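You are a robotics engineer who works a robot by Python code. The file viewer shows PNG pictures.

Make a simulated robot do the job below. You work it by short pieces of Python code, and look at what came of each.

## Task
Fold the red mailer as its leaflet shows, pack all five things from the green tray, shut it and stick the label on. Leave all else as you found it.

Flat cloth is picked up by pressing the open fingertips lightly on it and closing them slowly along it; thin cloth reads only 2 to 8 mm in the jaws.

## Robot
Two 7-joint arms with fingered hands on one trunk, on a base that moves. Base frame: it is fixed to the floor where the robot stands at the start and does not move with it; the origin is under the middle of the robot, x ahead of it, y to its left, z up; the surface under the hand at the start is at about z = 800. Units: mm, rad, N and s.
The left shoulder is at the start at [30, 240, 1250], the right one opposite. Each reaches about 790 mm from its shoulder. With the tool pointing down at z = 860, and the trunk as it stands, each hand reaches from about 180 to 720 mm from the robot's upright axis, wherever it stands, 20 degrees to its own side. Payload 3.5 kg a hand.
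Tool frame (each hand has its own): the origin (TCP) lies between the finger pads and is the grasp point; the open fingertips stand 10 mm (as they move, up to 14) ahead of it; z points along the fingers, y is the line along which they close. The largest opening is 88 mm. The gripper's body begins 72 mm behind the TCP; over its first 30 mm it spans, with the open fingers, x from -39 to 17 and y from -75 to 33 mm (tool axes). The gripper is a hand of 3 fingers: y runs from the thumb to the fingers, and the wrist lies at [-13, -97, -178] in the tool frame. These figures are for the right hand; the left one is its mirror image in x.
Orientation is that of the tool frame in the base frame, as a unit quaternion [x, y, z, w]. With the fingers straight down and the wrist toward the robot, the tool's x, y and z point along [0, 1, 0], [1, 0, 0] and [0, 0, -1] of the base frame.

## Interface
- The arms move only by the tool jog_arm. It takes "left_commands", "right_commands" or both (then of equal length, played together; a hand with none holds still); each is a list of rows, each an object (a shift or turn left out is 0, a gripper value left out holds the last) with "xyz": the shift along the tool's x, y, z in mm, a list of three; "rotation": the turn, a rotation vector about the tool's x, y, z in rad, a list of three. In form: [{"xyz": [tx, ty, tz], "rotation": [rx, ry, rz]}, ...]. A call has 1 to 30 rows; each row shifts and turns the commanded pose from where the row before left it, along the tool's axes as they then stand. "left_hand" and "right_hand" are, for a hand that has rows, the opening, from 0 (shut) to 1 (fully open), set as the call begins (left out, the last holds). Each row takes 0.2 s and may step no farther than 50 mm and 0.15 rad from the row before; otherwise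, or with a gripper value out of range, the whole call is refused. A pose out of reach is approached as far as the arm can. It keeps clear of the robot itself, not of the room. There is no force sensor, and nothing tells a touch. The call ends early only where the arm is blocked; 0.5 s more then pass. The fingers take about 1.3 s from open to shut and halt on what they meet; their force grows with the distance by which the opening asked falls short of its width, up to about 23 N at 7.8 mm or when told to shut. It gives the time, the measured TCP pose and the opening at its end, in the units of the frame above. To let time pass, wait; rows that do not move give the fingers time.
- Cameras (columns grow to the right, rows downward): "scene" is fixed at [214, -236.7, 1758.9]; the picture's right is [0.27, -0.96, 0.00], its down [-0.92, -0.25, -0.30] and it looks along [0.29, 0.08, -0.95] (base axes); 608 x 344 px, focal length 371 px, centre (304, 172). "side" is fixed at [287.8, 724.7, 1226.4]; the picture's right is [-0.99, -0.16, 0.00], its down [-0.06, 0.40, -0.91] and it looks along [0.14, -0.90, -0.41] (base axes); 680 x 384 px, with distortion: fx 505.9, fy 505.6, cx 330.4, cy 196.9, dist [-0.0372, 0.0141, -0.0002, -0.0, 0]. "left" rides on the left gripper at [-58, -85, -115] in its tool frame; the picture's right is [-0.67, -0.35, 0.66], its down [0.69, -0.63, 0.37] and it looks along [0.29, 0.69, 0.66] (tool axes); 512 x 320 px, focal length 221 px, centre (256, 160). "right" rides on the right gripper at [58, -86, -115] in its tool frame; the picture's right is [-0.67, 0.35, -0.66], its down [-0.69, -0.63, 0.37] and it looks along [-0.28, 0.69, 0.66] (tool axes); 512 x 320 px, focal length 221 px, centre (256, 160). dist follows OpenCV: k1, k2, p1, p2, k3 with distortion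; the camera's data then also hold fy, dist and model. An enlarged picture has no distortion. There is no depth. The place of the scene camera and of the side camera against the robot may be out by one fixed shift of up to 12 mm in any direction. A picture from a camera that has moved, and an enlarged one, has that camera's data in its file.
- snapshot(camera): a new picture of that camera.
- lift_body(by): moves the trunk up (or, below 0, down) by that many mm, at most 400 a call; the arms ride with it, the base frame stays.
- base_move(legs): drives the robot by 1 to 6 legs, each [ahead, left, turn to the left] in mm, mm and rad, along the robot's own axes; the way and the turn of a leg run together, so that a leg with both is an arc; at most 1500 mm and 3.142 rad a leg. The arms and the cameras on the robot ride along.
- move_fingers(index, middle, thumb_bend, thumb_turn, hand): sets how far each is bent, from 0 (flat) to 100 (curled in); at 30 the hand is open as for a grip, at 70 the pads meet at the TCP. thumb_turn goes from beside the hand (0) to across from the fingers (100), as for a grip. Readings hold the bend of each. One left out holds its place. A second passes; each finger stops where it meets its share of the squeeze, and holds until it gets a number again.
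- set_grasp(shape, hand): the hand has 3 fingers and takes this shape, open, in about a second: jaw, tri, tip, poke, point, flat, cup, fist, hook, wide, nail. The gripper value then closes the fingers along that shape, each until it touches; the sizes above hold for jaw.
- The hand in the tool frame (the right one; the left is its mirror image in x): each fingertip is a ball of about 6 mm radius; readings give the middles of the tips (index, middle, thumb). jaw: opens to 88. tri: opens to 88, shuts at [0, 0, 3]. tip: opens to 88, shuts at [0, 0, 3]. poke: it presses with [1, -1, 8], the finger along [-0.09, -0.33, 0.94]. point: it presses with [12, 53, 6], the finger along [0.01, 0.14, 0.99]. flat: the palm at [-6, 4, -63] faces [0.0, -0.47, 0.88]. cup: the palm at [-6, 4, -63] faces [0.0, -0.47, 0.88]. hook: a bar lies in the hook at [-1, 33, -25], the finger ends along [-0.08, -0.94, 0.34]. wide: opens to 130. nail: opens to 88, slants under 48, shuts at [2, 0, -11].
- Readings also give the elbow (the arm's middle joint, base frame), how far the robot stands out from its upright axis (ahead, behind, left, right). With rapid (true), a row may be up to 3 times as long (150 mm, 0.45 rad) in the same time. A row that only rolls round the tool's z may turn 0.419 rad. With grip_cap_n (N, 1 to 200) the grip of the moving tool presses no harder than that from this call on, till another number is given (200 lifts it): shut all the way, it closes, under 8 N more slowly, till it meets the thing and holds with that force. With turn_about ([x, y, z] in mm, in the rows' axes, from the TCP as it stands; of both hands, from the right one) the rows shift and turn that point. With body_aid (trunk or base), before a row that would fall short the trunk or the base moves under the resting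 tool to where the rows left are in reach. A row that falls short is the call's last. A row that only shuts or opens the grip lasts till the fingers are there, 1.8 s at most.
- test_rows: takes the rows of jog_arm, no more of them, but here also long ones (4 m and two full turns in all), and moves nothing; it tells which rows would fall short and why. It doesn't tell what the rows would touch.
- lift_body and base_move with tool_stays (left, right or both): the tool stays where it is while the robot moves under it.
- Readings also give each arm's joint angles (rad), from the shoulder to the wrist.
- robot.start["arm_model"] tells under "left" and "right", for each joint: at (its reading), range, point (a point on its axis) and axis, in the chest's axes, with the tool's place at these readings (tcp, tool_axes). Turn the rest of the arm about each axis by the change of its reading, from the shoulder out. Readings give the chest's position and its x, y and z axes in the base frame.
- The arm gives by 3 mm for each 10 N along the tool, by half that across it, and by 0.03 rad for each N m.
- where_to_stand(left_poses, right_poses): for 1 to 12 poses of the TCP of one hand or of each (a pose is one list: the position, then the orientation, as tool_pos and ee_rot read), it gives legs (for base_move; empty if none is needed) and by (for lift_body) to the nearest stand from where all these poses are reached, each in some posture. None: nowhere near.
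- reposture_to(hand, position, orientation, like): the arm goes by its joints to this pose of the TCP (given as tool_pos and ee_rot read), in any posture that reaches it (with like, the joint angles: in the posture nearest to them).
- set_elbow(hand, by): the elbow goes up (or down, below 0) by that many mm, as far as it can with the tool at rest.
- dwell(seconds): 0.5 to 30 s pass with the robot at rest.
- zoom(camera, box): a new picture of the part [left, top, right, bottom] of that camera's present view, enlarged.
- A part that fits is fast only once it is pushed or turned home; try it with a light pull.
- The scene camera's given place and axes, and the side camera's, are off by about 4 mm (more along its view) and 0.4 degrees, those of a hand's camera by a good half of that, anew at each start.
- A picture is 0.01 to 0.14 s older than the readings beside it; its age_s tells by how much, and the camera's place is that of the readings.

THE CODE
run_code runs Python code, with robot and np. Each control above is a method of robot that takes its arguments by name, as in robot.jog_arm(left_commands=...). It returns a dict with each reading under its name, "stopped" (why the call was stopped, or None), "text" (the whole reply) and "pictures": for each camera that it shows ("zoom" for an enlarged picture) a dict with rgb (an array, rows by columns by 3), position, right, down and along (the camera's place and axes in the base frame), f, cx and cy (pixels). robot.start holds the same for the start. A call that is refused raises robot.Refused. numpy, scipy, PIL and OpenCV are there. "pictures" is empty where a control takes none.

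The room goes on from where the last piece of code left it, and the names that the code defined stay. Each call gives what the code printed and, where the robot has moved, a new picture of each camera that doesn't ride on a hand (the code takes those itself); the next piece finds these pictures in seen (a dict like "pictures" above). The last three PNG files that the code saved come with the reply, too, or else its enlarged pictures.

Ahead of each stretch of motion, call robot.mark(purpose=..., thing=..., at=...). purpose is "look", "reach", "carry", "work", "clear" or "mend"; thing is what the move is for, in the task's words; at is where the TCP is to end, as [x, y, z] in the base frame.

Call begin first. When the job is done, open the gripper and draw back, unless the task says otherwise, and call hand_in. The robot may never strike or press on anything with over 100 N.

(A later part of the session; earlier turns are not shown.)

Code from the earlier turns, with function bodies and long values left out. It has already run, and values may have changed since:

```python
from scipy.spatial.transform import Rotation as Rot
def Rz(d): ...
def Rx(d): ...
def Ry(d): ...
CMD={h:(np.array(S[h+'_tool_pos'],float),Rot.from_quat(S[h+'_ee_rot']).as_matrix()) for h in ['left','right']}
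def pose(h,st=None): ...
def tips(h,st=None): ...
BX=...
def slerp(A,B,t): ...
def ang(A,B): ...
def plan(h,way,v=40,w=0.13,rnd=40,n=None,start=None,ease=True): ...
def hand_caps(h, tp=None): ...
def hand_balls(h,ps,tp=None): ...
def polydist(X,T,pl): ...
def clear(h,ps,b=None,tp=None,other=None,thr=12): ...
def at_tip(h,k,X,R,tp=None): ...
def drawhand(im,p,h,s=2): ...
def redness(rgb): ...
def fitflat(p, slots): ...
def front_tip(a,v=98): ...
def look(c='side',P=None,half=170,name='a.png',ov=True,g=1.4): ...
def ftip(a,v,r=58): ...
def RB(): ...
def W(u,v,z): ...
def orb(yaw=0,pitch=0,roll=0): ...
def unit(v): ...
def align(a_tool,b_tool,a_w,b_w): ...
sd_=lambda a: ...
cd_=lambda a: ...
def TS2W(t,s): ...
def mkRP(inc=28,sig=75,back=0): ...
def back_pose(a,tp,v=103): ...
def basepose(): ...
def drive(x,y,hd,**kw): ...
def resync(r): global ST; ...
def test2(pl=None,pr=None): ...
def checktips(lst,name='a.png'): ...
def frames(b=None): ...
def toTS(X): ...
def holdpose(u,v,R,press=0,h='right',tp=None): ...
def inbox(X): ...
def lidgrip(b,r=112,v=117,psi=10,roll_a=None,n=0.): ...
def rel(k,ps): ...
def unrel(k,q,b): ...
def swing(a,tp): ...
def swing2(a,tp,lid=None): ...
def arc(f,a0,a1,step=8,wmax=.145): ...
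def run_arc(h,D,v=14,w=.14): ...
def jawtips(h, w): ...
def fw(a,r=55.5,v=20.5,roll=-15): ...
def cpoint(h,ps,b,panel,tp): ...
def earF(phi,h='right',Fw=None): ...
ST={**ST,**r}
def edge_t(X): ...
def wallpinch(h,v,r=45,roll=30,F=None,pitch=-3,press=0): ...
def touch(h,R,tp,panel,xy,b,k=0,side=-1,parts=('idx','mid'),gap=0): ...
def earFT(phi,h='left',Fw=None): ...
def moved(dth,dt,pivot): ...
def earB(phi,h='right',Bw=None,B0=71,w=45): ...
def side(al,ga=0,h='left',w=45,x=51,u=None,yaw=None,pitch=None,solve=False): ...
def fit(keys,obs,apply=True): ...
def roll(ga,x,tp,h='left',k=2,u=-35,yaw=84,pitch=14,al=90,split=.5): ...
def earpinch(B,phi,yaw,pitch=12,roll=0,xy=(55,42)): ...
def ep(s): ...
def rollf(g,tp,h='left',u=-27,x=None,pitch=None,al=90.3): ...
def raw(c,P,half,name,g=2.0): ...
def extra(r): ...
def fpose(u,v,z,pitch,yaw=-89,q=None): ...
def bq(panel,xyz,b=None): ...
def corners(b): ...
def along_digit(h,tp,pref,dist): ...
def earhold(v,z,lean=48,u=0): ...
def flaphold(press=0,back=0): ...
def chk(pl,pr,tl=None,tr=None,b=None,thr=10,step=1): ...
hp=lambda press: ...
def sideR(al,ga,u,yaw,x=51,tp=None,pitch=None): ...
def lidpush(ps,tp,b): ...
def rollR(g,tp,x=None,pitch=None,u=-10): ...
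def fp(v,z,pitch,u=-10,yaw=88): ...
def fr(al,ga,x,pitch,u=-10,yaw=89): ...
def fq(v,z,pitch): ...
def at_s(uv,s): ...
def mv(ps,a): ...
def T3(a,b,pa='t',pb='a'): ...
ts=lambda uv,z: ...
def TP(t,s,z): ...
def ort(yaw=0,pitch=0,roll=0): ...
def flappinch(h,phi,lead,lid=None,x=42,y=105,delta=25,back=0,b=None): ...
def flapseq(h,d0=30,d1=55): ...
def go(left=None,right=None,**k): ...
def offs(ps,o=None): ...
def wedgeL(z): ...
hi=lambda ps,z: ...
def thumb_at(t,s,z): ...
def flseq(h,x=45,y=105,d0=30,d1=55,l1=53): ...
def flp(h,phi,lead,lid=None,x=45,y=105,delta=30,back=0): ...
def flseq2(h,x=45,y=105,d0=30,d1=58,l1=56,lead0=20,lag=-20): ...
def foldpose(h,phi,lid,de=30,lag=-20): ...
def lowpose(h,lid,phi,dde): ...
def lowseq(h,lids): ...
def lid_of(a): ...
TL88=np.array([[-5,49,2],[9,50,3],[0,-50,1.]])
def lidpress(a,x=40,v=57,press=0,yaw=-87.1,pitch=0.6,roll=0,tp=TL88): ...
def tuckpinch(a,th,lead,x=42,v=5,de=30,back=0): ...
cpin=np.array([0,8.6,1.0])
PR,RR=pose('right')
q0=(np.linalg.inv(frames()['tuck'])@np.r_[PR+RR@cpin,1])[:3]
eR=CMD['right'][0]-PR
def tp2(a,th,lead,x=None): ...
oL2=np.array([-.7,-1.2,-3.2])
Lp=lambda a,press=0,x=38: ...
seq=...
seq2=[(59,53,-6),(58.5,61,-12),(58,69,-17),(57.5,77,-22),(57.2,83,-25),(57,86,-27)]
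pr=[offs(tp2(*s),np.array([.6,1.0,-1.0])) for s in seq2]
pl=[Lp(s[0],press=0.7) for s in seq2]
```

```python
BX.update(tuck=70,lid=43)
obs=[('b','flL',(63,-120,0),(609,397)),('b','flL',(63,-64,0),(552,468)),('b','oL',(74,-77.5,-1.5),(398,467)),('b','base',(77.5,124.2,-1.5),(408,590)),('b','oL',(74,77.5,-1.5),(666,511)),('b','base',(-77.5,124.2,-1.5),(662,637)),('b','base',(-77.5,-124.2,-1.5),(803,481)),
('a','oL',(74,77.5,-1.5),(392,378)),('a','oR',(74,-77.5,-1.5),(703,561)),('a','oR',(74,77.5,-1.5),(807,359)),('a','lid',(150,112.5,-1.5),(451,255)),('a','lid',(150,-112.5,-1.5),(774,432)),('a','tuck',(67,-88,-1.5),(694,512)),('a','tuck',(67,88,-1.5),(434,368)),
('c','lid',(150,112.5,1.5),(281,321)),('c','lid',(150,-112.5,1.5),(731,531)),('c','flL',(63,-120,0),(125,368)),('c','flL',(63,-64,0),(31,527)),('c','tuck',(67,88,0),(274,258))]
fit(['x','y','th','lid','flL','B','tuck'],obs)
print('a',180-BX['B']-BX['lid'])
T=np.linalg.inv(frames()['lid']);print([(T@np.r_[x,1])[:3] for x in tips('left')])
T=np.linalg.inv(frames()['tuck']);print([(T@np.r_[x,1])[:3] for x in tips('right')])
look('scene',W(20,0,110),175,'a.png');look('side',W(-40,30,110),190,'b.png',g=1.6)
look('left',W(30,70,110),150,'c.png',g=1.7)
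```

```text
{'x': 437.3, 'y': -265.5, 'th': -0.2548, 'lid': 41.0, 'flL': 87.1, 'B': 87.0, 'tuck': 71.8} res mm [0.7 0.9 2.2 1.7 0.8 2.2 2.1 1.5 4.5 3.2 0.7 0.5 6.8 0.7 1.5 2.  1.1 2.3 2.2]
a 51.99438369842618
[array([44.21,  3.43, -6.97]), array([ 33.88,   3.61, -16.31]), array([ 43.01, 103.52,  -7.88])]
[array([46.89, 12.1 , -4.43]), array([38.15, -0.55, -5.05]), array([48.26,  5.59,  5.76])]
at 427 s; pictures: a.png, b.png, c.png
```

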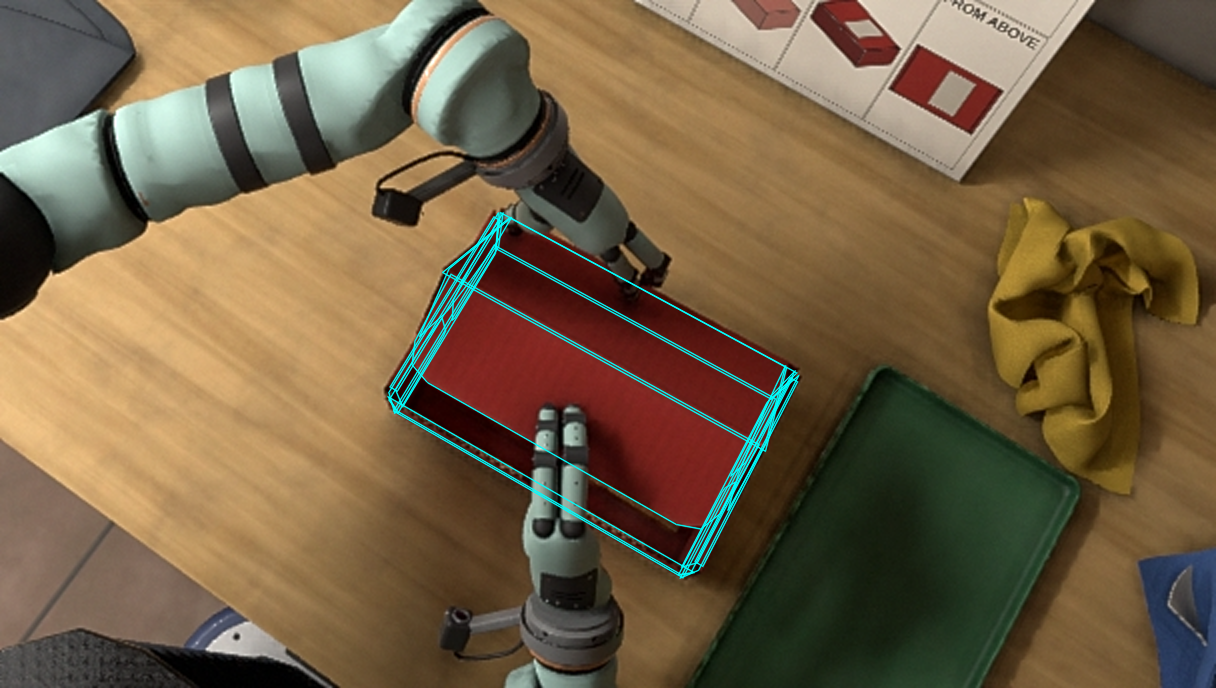

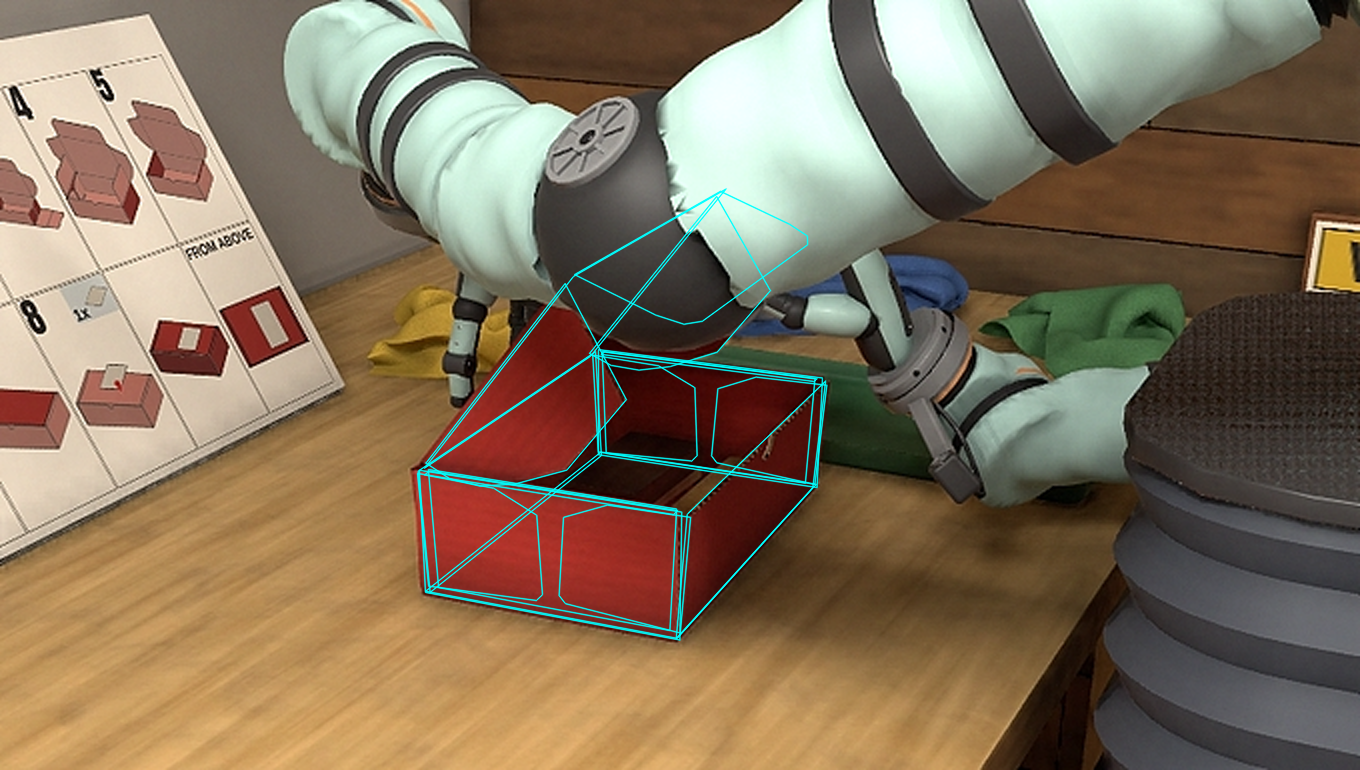

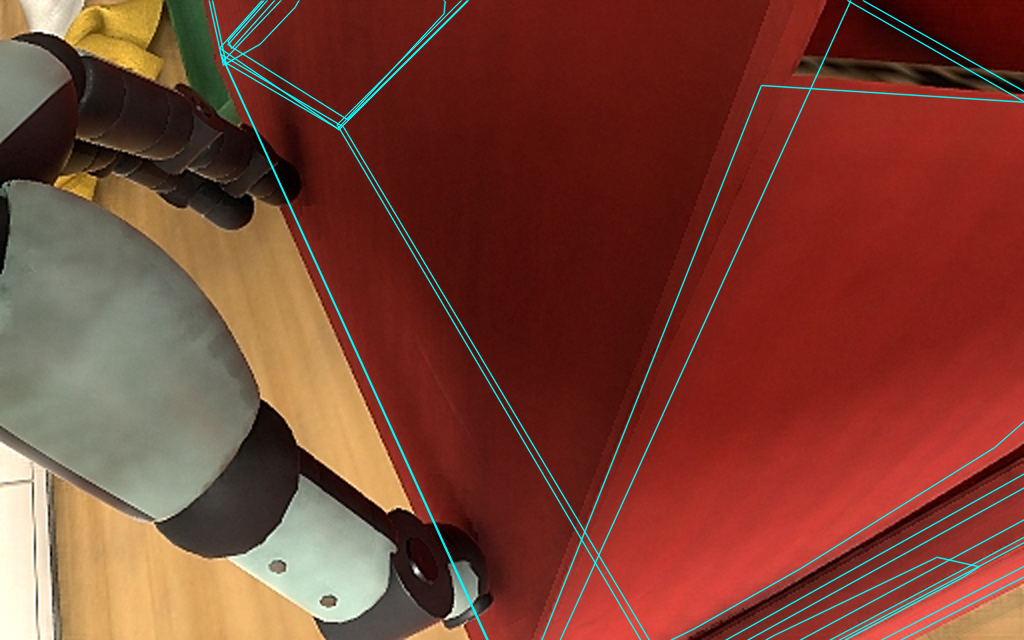

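```python
ub=RB()[:,0];vb=RB()[:,1]
B1=dict(BX);A1=180-BX['B']-BX['lid'];CL1=CMD['left'];CR1=CMD['right'];PR,RR=pose('right');eR=CR1[0]-PR
cl_loc=(np.linalg.inv(frames(B1)['lid'])@np.r_[CL1[0]+CL1[1]@TL88[0],1])[:3];print('left cmd idx in lid',cl_loc)
def Lq(a,press=0,dx=0):
    X=(frames({**B1,'lid':lid_of(a)})['lid']@np.r_[cl_loc+[dx,0,press],1])[:3];return (X-CL1[1]@TL88[0],CL1[1])
WO=55;TW=jawtips('right',WO);TW[:,2]-=1;mid0=np.array(ST['right_fingertips'][1]);print(TW)
def Rq(a,th,de,x,f=1.0,zc=-7.3):
    R=Rot.from_rotvec(vb*np.radians(de)).as_matrix()@CR1[1];m=mid0+(TW[1]-mid0)*f
    X=(frames({**B1,'lid':lid_of(a),'tuck':th})['tuck']@np.array([x,-0.5,zc,1]))[:3];return (X-R@m+eR,R)
#      a   th  de  x  f  zc  press
S=[(52,72,1,38.2,0,-5.1,0),(52,72.5,4,38,.15,-5.6,.2),(52,73,7.5,38,.4,-6.2,.4),(51.5,74,11,38,.65,-6.8,.6),(51,76,14,37.8,.88,-7.1,.8),(50,78,16,37.5,1,-7.3,1.0),
   (48,82,18.5,37,1,-7.3,1.3),(45.5,87,21.5,36.5,1,-7.3,1.6),(43,92,24.5,36,1,-7.3,1.9),(40,97,28,35.5,1,-7.3,2.2),(37,101,31.5,35,1,-7.3,2.4),(34,104.5,35,34.5,1,-7.3,2.5),(31.5,106.5,37.5,34,1,-7.3,2.5),(30.5,107,38.5,34,1,-7.3,2.5)]
pr=[Rq(*s[:6]) for s in S];pl=[Lq(s[0],s[6],-2*(52-s[0])/28) for s in S]
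for s,p,l in zip(S,pr,pl):
    tp_=np.array(ST['right_fingertips'])+(TW-np.array(ST['right_fingertips']))*s[4]
    print(s[:2],inbox(p[0]),inbox(l[0]),clear('right',offs(p,-eR),{'lid':lid_of(s[0]),'tuck':s[1]},tp_,other=('left',l,None),thr=32))
S2=[(27,107,41,34,1,-7.3),(22,106,44,33,1,-7.3),(17,104,46,32,1,-7.3)]
for s in S2: print(s[:2],clear('right',offs(Rq(*s),-eR),{'lid':lid_of(s[0]),'tuck':s[1]},TW,thr=32))
print(test2(pl+[Lq(s[0],2.5) for s in S2],pr+[Rq(*s) for s in S2]))
```

```text
left cmd idx in lid [40.75  2.13 -1.69]
[[  5.    32.95   3.25]
 [ -9.    33.5    3.75]
 [  0.   -33.95   2.75]]
(52, 72) [-51.95   7.37 168.17] [ 60.03  51.28 109.04] lid:mid3 31.0; tuck:idx3 -3.1; table:wrist 31.8
(52, 72.5) [-52.9    7.29 165.95] [ 59.87  51.28 108.92] lid:mid3 30.9; tuck:mid3 -2.1
(52, 73) [-54.8    7.17 162.06] [ 59.71  51.28 108.8 ] lid:mid3 31.0; tuck:mid3 -1.5
(51.5, 74) [-58.13   7.05 156.86] [ 59.29  51.28 108.43] lid:mid3 31.1; tuck:mid3 -0.9
(51, 76) [-61.15   6.94 151.26] [ 58.88  51.28 108.06] lid:mid3 30.9; tuck:mid3 -0.6
(50, 78) [-64.11   6.89 146.34] [ 58.21  51.28 107.44] lid:mid3 30.6; tuck:mid3 -0.4
(48, 82) [-67.61   6.89 140.13] [ 57.    51.28 106.22] F:th3 27.2; lid:mid3 30.1; tuck:mid3 -0.4
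(45.5, 87) [-71.33   6.89 132.49] [ 55.61  51.28 104.69] F:th3 20.2; lid:mid3 29.6; tuck:mid3 -0.4; COLUMN:wrist 30.9
(43, 92) [-74.35   6.89 125.14] [ 54.31  51.28 103.09] F:th3 14.3; lid:mid2 28.4; tuck:mid3 -0.4; COLUMN:wrist 26.4
(40, 97) [-77.56   6.89 117.11] [ 52.9   51.28 101.14] F:th3 10.3; lid:mid2 25.1; tuck:mid3 -0.4; COLUMN:wrist 22.1
(37, 101) [-80.49   6.89 109.87] [51.67 51.28 99.2 ] F:th3 10.7; lid:mid2 22.1; tuck:mid3 -0.4; COLUMN:wrist 18.7
(34, 104.5) [-83.05   6.89 103.11] [50.61 51.28 97.29] F:th3 14.0; lid:mid2 19.3; tuck:mid3 -0.4; COLUMN:wrist 16.1
(31.5, 106.5) [-85.06   6.89  97.83] [49.87 51.28 95.73] F:th3 17.5; lid:mid2 17.2; tuck:mid3 -0.4; COLUMN:wrist 14.6
(30.5, 107) [-85.99   6.89  95.64] [49.59 51.28 95.1 ] F:th3 19.1; lid:mid2 16.7; tuck:mid3 -0.4; COLUMN:wrist 13.9
(27, 107) F:th3 24.2; lid:mid2 15.3; tuck:mid3 -0.4; COLUMN:wrist 11.5
(22, 106) F:mid3 20.2; lid:mid2 12.6; tuck:mid3 -0.4; COLUMN:wrist 9.1
(17, 104) F:mid3 8.5; lid:mid2 10.3; tuck:mid3 -0.4; COLUMN:wrist 7.2
every row is in reach
at 429 s; pictures: scene, side
```

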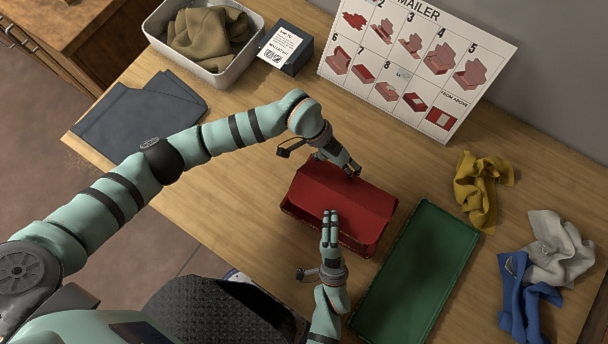

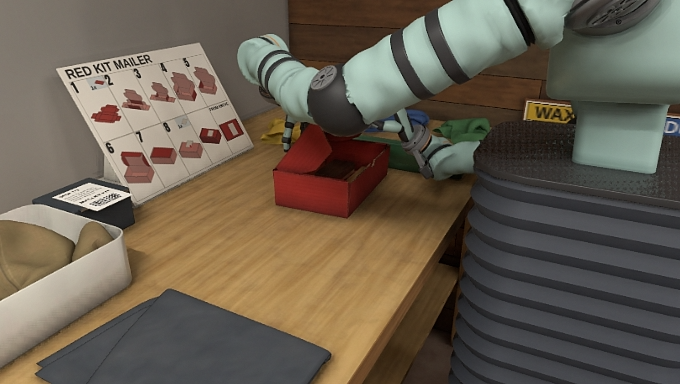

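```python
def Rq(a,th,de,x,f=1.0,zc=-7.3):
    R=Rz(12*min(1,de/35))@Rot.from_rotvec(vb*np.radians(de)).as_matrix()@CR1[1];m=mid0+(TW[1]-mid0)*f
    X=(frames({**B1,'lid':lid_of(a),'tuck':th})['tuck']@np.array([x,-0.5,zc,1]))[:3];return (X-R@m+eR,R)
S=[(52,72,1.5,38.2,0,-5.1,0),(52,72.5,5,38,.15,-5.6,.2),(52,73,9,38,.4,-6.2,.4),(51.5,74,13,38,.65,-6.8,.6),(51,76,16.5,37.8,.88,-7.1,.8),(50,78,19,37.5,1,-7.3,1.0),
   (48,82,22,37,1,-7.3,1.2),(45.5,87,25.5,36.5,1,-7.3,1.4),(43,92,28.5,36,1,-7.3,1.6),(40,97,32,35.5,1,-7.3,1.8),(37,101,35,35,1,-7.3,2),(34,104.5,37.5,34.5,1,-7.3,2),(31.5,106.5,39.5,34,1,-7.3,2),(30.5,107,40,34,1,-7.3,2)]
pr=[Rq(*s[:6]) for s in S];pl=[Lq(s[0],s[6],-2*(52-s[0])/28) for s in S]
for s,p,l in zip(S,pr,pl):
    tp_=np.array(ST['right_fingertips'])+(TW-np.array(ST['right_fingertips']))*s[4]
    print(s[:2],inbox(p[0]),clear('right',offs(p,-eR),{'lid':lid_of(s[0]),'tuck':s[1]},tp_,other=('left',l,None),thr=32))
S2=[(27,107,42,34,1,-7.3),(22,106,44,33,1,-7.3),(17,104,46,32,1,-7.3)]
for s in S2: print(s[:2],clear('right',offs(Rq(*s),-eR),{'lid':lid_of(s[0]),'tuck':s[1]},TW,thr=32))
print(test2(pl+[Lq(s[0],2.5) for s in S2],pr+[Rq(*s) for s in S2]))
```

```text
(52, 72) [-52.14   7.31 168.22] lid:mid3 31.0; tuck:idx3 -3.0
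(52, 72.5) [-53.39   7.06 166.08] lid:mid3 30.9; tuck:mid3 -2.1
(52, 73) [-55.69   6.64 162.3 ] lid:mid3 31.0; tuck:mid3 -1.5
(51.5, 74) [-59.46   6.08 157.27] lid:mid3 31.1; tuck:mid3 -0.9
(51, 76) [-62.93   5.43 151.89] lid:mid3 30.9; tuck:mid3 -0.6
(50, 78) [-66.27   4.91 147.19] lid:mid3 30.6; tuck:mid3 -0.4
(48, 82) [-70.04   4.39 141.22] F:th3 29.0; lid:mid3 30.1; tuck:mid3 -0.4
(45.5, 87) [-74.     3.72 133.84] F:th3 23.0; lid:mid2 29.3; tuck:mid3 -0.4
(43, 92) [-76.97   3.1  126.6 ] F:th3 18.2; lid:mid2 26.2; tuck:mid3 -0.4
(40, 97) [-80.1    2.33 118.68] F:th3 15.4; lid:mid2 22.8; tuck:mid3 -0.4
(37, 101) [-82.71   1.63 111.33] F:th3 15.3; lid:mid2 19.8; tuck:mid3 -0.4
(34, 104.5) [-84.77   1.42 104.2 ] F:th3 16.9; lid:mid2 17.4; tuck:mid3 -0.4
(31.5, 106.5) [-86.52   1.25  98.74] F:th3 19.7; lid:mid2 15.4; tuck:mid3 -0.4
(30.5, 107) [-87.24   1.22  96.33] F:th3 20.8; lid:mid2 14.8; tuck:mid3 -0.4
(27, 107) F:th3 25.5; lid:mid2 13.0; tuck:mid3 -0.4
(22, 106) F:mid3 20.2; lid:mid2 10.3; tuck:mid3 -0.4
(17, 104) F:mid3 8.5; lid:mid2 7.8; tuck:mid2 -0.9; COLUMN:cam 31.5
every row is in reach
at 431 s; pictures: scene, side
```

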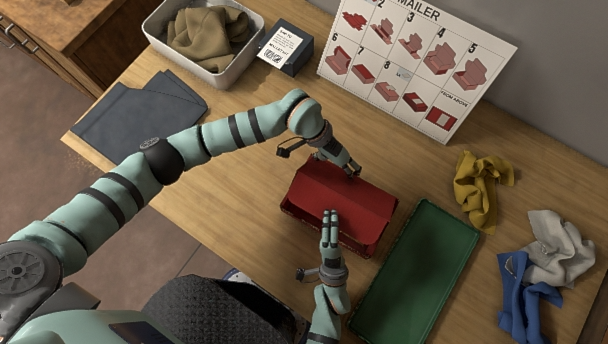

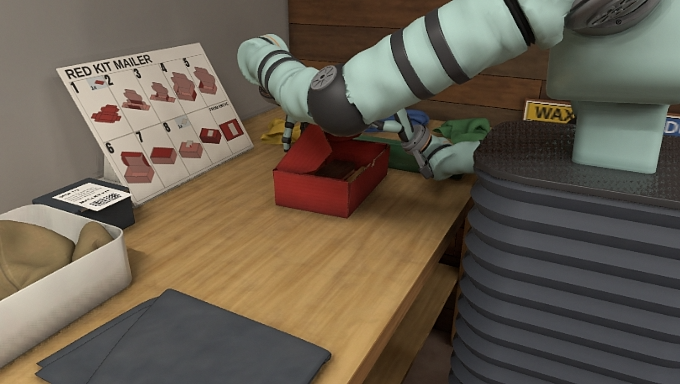

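```python
robot.mark(purpose='work',thing="push the tuck past square while lowering the lid",at=pr[-1][0].tolist())
r=go(left=pl[:8],right=pr[:8],rh=WO/88,grip_cap_n=200)
print(ST['right_fingertips'],ST['left_fingertips'])
BX.update(lid=lid_of(45.5),tuck=87,flL=88,flR=88)
look('scene',W(0,0,110),175,'a.png',ov=False);look('side',W(-40,30,110),190,'b.png',g=1.6,ov=False)
look('right',None,None,'c.png',g=1.7,ov=False)
```

```text
left pos [ 503.8 -228.5  906.6] err [-0.36  1.41  1.77] rot [-0.008, -0.0, -0.004] w 80.3 bend [35.0, 30.0, 34.0, 97.0] elbow [373.3, 100.3, 1075.4]
right pos [ 362.3 -245.1  936. ] err [-4.31 -1.87  2.16] rot [-0.002, -0.006, -0.001] w 55.2 bend [45.0, 44.0, 47.0, 100.0] elbow [-104.0, -369.5, 940.6]
t 433.4 chest [-7.4, -64.4, 1230.1]
[[5.1, 33.2, 4.4], [-8.8, 35.2, 2.6], [-0.1, -34.1, 2.2]] [[-4.9, 45.4, 2.6], [10.0, 50.0, 2.9], [0.2, -50.1, 1.4]]
at 436 s; pictures: scene, side, a.png, b.png, c.png
```

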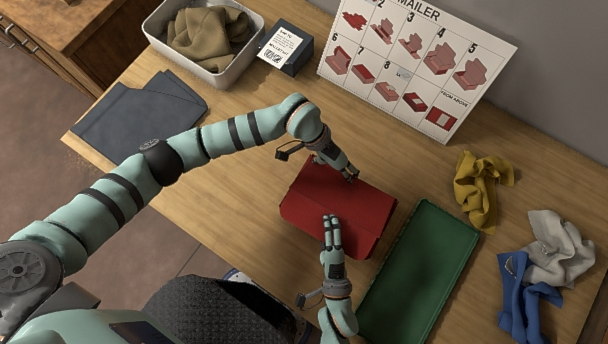

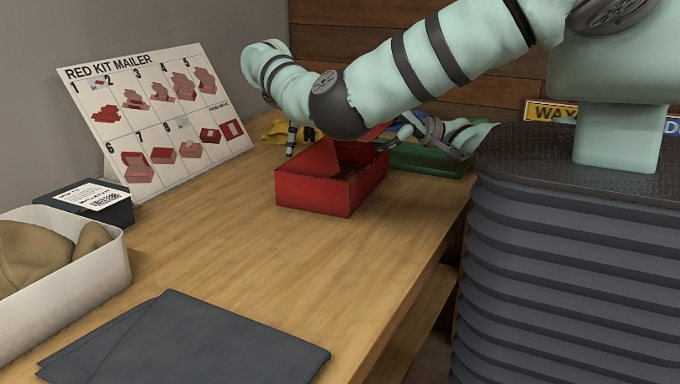

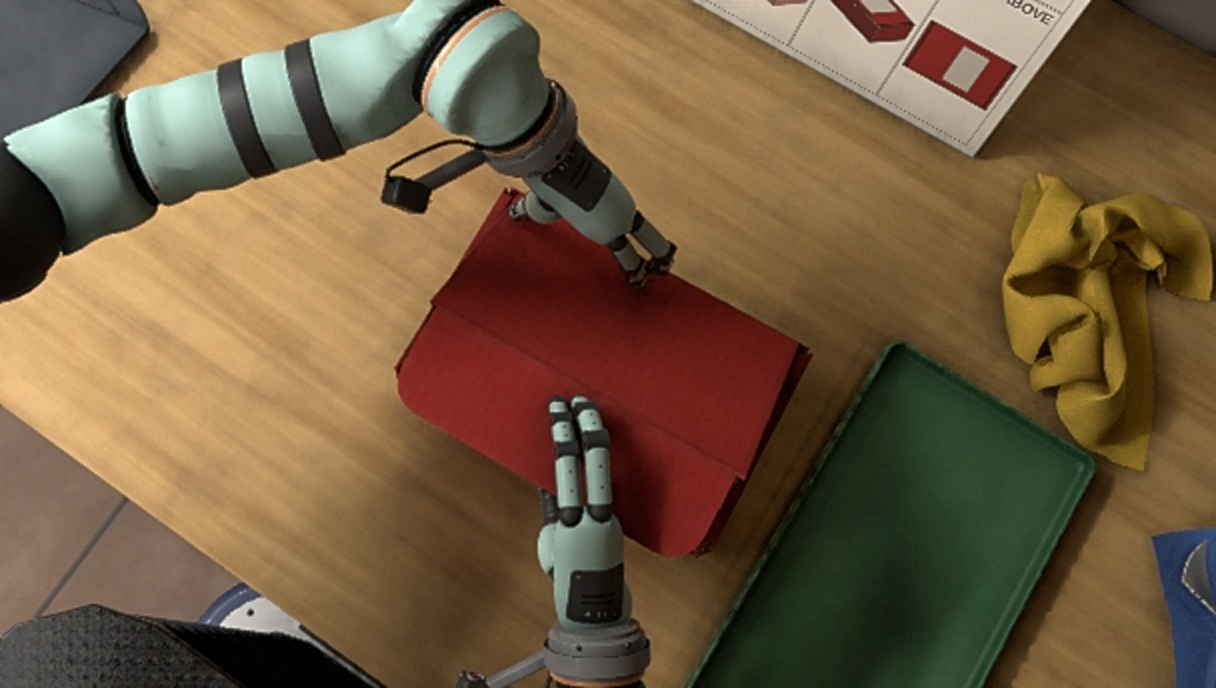

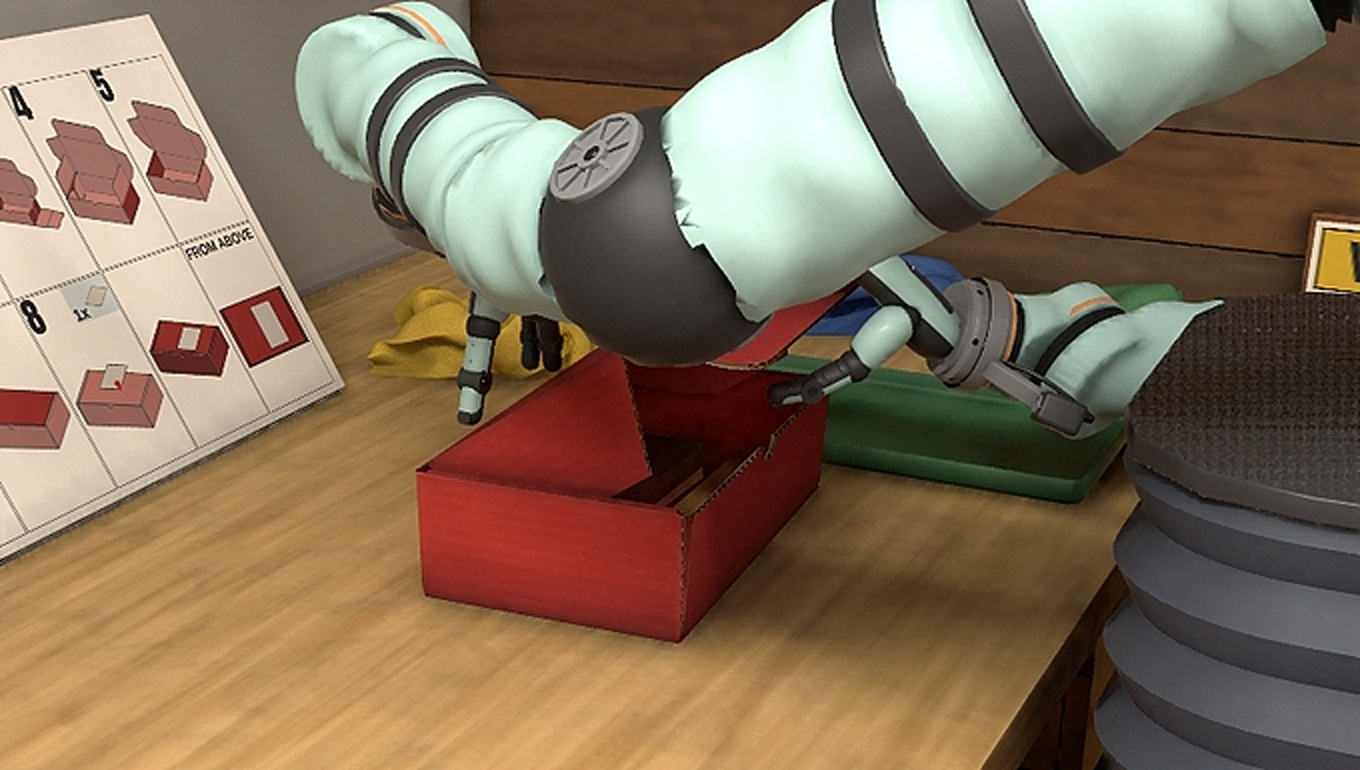

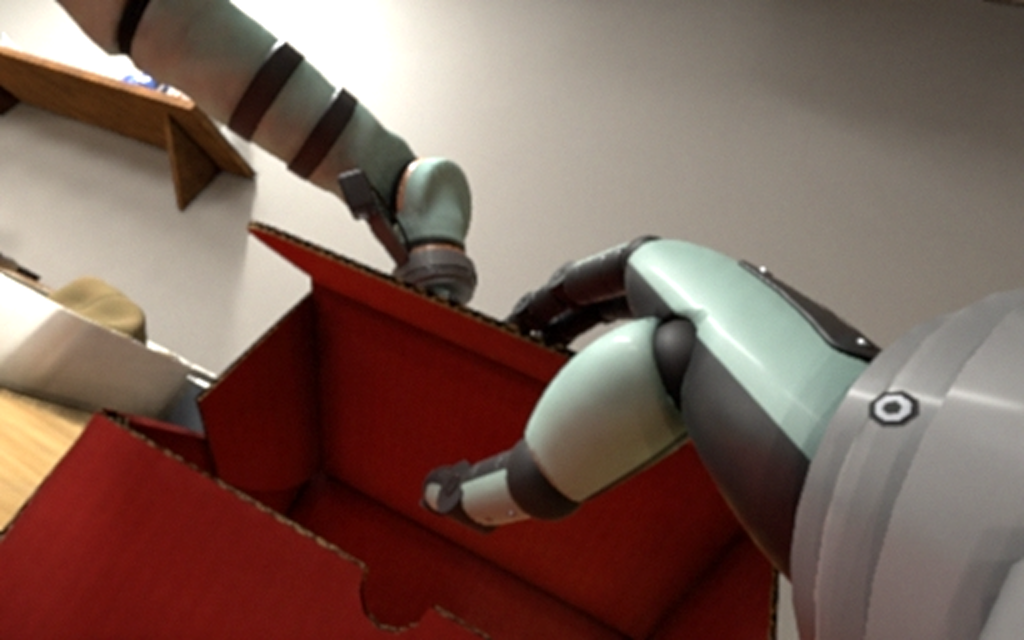

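```python
BX.update(tuck=50,lid=58)
obs=[('b','flL',(63,-120,0),(652,474)),('b','oL',(74,-77.5,-1.5),(416,472)),('b','base',(77.5,124.2,-1.5),(423,595)),('b','oL',(74,77.5,-1.5),(684,515)),('b','base',(-77.5,124.2,-1.5),(681,642)),('b','base',(-77.5,-124.2,-1.5),(819,486)),
('a','oL',(74,-77.5,-1.5),(504,192)),('a','oR',(74,77.5,-1.5),(811,351)),('a','lid',(150,112.5,-1.5),(431,302)),('a','lid',(150,-112.5,-1.5),(745,479)),('a','tuck',(67,-88,-1.5),(664,555)),('a','tuck',(67,88,-1.5),(415,414)),
('c','lid',(150,112.5,1.5),(312,283)),('c','flL',(63,-120,0),(198,399)),('c','tuck',(67,88,0),(264,227)),('c','F',(73,-120.3,0),(103,410))]
fit(['x','y','th','lid','flL','B','tuck'],obs)
print('a',180-BX['B']-BX['lid'])
T=np.linalg.inv(frames()['lid']);print([(T@np.r_[x,1])[:3] for x in tips('left')])
T=np.linalg.inv(frames()['tuck']);print([(T@np.r_[x,1])[:3] for x in tips('right')])
look('scene',W(0,0,110),175,'a.png');look('right',W(-50,0,130),150,'b.png',g=1.8)
look('left',None,None,'c.png',g=1.7)
```

```text
{'x': 436.5, 'y': -265.0, 'th': -0.2453, 'lid': 58.6, 'flL': 89.2, 'B': 87.2, 'tuck': 43.0} res mm [1.2 1.5 1.8 0.7 1.5 1.3 3.4 2.8 1.2 1.7 2.8 1.6 2.5 1.1 0.5 0.6]
a 34.175858339271045
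[array([39.97,  6.21, -9.59]), array([ 27.48,   1.86, -17.85]), array([ 36.79, 101.79, -11.15])]
[array([ 18.08,   9.89, -10.19]), array([10.88, -2.24, -8.91]), array([52.2 ,  0.51, 47.34])]
at 439 s; pictures: a.png, b.png, c.png
```

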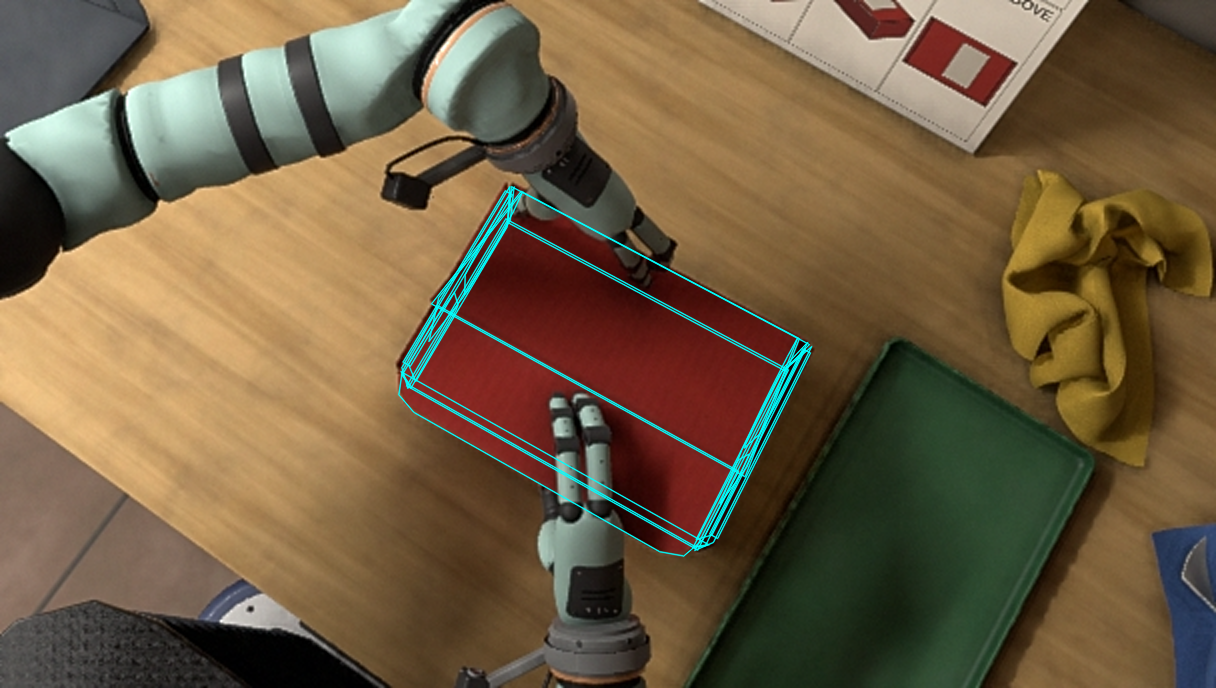

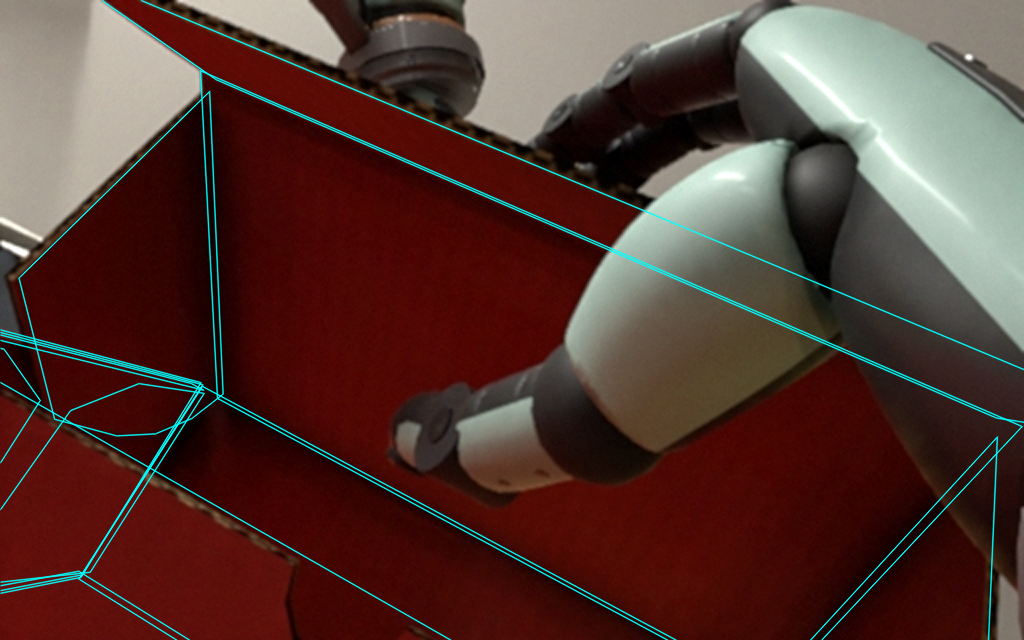

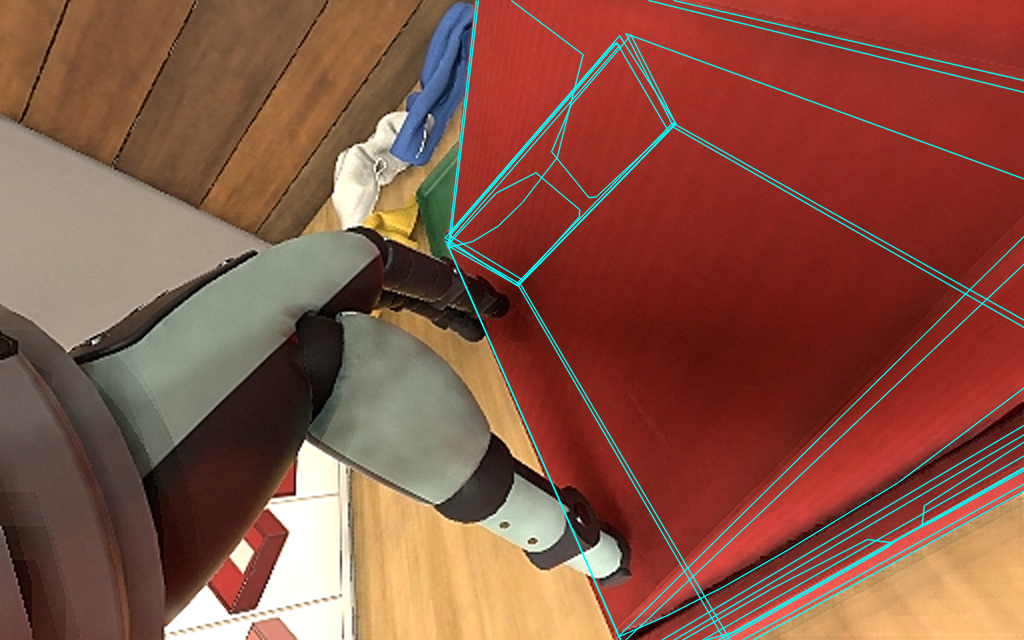

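```python
ub=RB()[:,0];vb=RB()[:,1]
B1=dict(BX);A1=180-BX['B']-BX['lid'];CL1=CMD['left'];CR1=CMD['right'];PR,RR=pose('right');print(RB().T@RR, 'err',PR-CR1[0])
cl_loc=(np.linalg.inv(frames(B1)['lid'])@np.r_[CL1[0]+CL1[1]@TL88[0],1])[:3];print('left cmd idx in lid',cl_loc)
Rl2=Rz(1.5)@CL1[1]@Rx(0.0)
def Lq(a,press=0,dx=0):
    X=(frames({**B1,'lid':lid_of(a)})['lid']@np.r_[cl_loc+[dx,0,press],1])[:3];return (X-Rl2@TL88[0],Rl2)
TW=np.array([[5.1,33.2,4.4],[-9,34,3.5],[0,-34,2.2]]);eR=np.array([3.2,1.6,-1.6])
def Rq(a,th,x,zc,yaw,e):
    R=orb(yaw,90-e)
    X=(frames({**B1,'lid':lid_of(a),'tuck':th})['tuck']@np.array([x,0,zc,1]))[:3];return (X-R@TW[1]+eR,R)
#   a  th  x   zc  yaw e  press
S=[(35,42,14,-13,40,24,2.5),(35,41,28,-16,42,30,4),(35,41,44,-16,45,35,4),(35,41,56,-13,47,39,4),(34.5,43,57,-7.5,48,40,4),
   (33.5,50,57,-7.3,48,40,4),(33,58,56.5,-7.3,48,39,4),(33,66,56,-7.3,47,38,4),(33,74,55,-7.3,46,37,4),(33,82,54,-7.3,45,36,4.2),(32.5,90,53.5,-7.3,44,35,4.6),(32,97,53,-7.3,43,34,5),(31,102,52.5,-7.3,42,33,5.4),(30,105,52,-7.3,42,33,5.6)]
pr=[Rq(*s[:6]) for s in S];pl=[Lq(min(s[0],A1) if i>4 else A1,s[6]) for i,s in enumerate(S)]
print(np.degrees(ang(CR1[1],pr[0][1])),np.linalg.norm(CR1[0]-pr[0][0]))
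for s,p,l in zip(S,pr,pl):
    print(s[:2],inbox(p[0]),inbox(p[0]+p[1]@[-13,-97,-178]).round(),clear('right',offs(p,-eR),{'lid':lid_of(s[0]),'tuck':s[1]},TW,other=('left',l,None),thr=30))
S2=[(26,105,51,-7.3,42,34),(22,104,50,-7.3,42,35),(19,103,49,-7.3,42,36)]
for s in S2: print(s[:2],clear('right',offs(Rq(*s),-eR),{'lid':lid_of(s[0]),'tuck':s[1]},TW,thr=30))
print(test2(pl+[Lq(s[0],5.6) for s in S2],pr+[Rq(*s) for s in S2]))
raw('right',W(-81,0,70),50,'a.png',g=2.2)
```

```text
[[-0.56  0.39  0.73]
 [ 0.8   0.06  0.59]
 [ 0.19  0.92 -0.35]] err [-4.31 -1.87  2.16]
left cmd idx in lid [38.43  1.34 -8.87]
12.645560810466382 8.904881807773794
(35, 42) [-74.45  -1.72 140.41] [-221. -142.  124.] F:th3 29.6; lid:mid3 12.9; tuck:idx3 5.3
(35, 41) [-90.57  -4.39 144.14] [-232. -150.  149.] lid:mid3 25.8; tuck:idx3 8.1
(35, 41) [-107.75   -7.12  144.32] [-241. -159.  167.] tuck:idx3 8.2
(35, 41) [-120.22   -9.17  141.71] [-247. -164.  178.] tuck:idx3 5.2; COLUMN:cam 29.6
(34.5, 43) [-121.47   -9.88  132.97] [-245. -166.  173.] tuck:mid3 -0.2
(33.5, 50) [-122.18   -9.88  122.62] [-245. -166.  163.] tuck:mid3 -0.4
(33, 58) [-120.19   -9.57  113.03] [-244. -166.  150.] tuck:mid3 -0.4
(33, 66) [-116.75   -8.86  105.5 ] [-244. -164.  139.] tuck:mid3 -0.4
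(33, 74) [-112.     -8.15   98.89] [-242. -161.  129.] tuck:mid3 -0.4
(33, 82) [-106.5    -7.44   93.1 ] [-239. -159.  119.] tuck:mid3 -0.4
(32.5, 90) [-101.02   -6.74   86.37] [-237. -156.  109.] F:th3 27.9; tuck:mid3 -0.4
(32, 97) [-95.65  -6.03  81.12] [-234. -153.  100.] F:th3 22.7; tuck:mid3 -0.4
(31, 102) [-91.8   -5.34  76.2 ] [-233. -150.   92.] F:th3 19.1; tuck:mid3 -0.4
(30, 105) [-89.65  -5.34  72.87] [-231. -150.   88.] F:th3 17.2; tuck:mid3 -0.4
(26, 105) F:idx3 9.7; lid:mid1 27.4; tuck:mid3 -0.4; table:th3 29.5
(22, 104) F:idx3 0.5; lid:mid1 24.5; tuck:mid3 -0.4; table:th3 20.8
(19, 103) F:idx3 -6.0; lid:mid1 22.2; tuck:mid3 -0.4; table:th3 14.6
every row is in reach
at 441 s; pictures: scene, side, a.png
```

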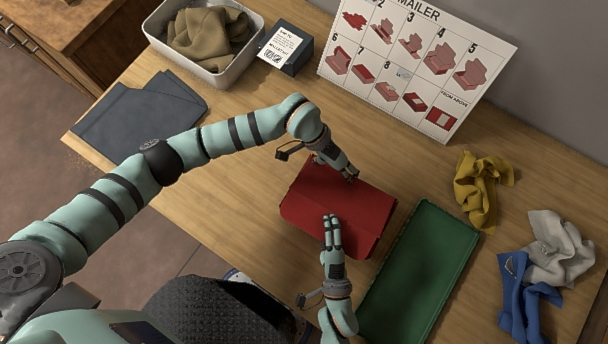

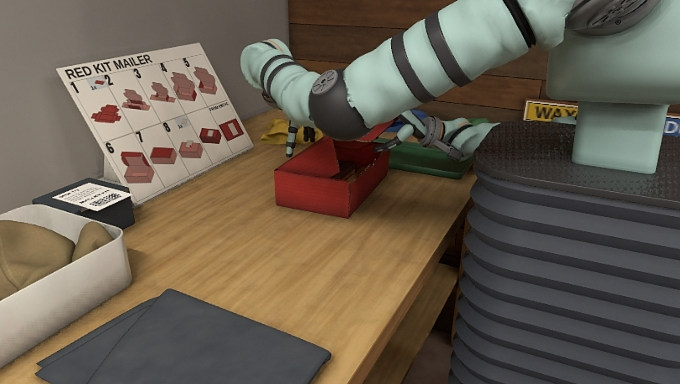

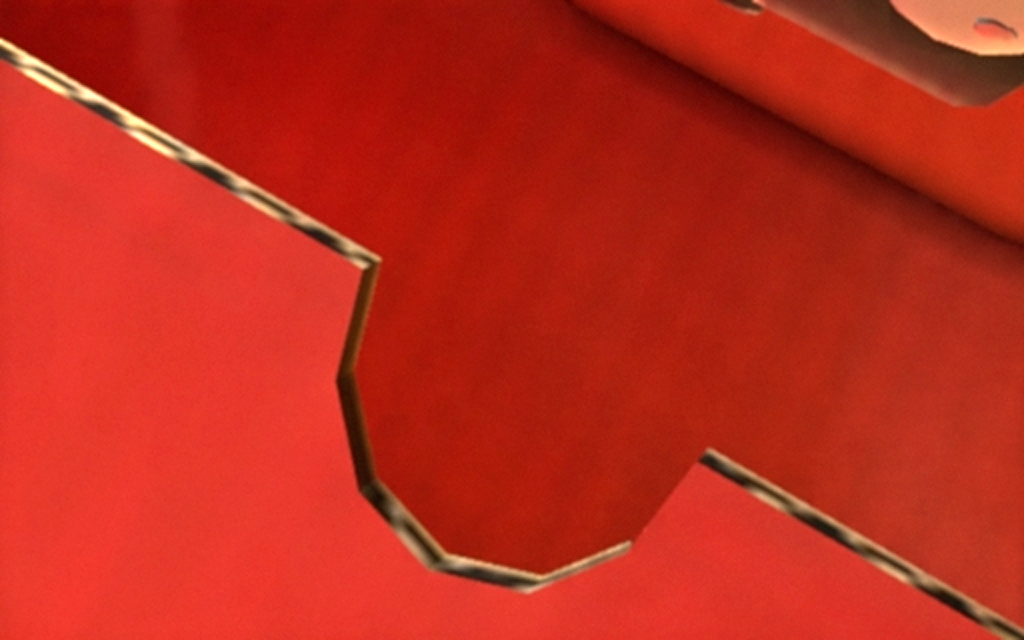

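```python
def Rq(a,th,x,zc,yaw,e,v=-4.5):
    R=orb(yaw,90-e)
    X=(frames({**B1,'lid':lid_of(a),'tuck':th})['tuck']@np.array([x,v,zc,1]))[:3];return (X-R@TW[1]+eR,R)
pre=[(CR1[0]+[0,0,2],slerp(CR1[1],orb(40,66),.45))]+[Rq(*s[:6]) for s in S[:4]]
pre=plan('right',pre[1:],v=16,w=.1,rnd=10)
plp=[Lq(A1,2.0)]+[Lq(A1,3.3)]*(len(pre)-1)
robot.mark(purpose='mend',thing="tuck (fingers to its free edge after they slid)",at=pre[-1][0].tolist())
r=go(left=plp,right=pre)
print(ST['right_fingertips'],ST['left_fingertips'])
look('scene',W(0,0,110),175,'a.png',ov=False);look('side',W(-40,30,110),190,'b.png',g=1.6,ov=False)
look('right',None,None,'c.png',g=1.7,ov=False)
```

```text
left pos [ 500.4 -228.5  905. ] err [-0.74  0.56  2.9 ] rot [-0.002, -0.001, -0.004] w 79.7 bend [31.0, 30.0, 36.0, 98.0] elbow [369.9, 104.9, 1068.8]
right pos [ 314.1 -252.   943.8] err [-2.41 -2.97  2.09] rot [0.004, 0.002, -0.006] w 52.9 bend [45.0, 45.0, 47.0, 100.0] elbow [-94.5, -510.8, 1012.1]
t 443.2 chest [-6.9, -66.7, 1230.7]
[[4.6, 32.6, 3.2], [-10.1, 32.9, 3.8], [0.0, -34.6, 1.3]] [[-4.4, 49.6, 2.1], [10.0, 50.0, 2.9], [-0.4, -51.5, 0.5]]
at 445 s; pictures: scene, side, a.png, b.png, c.png
```

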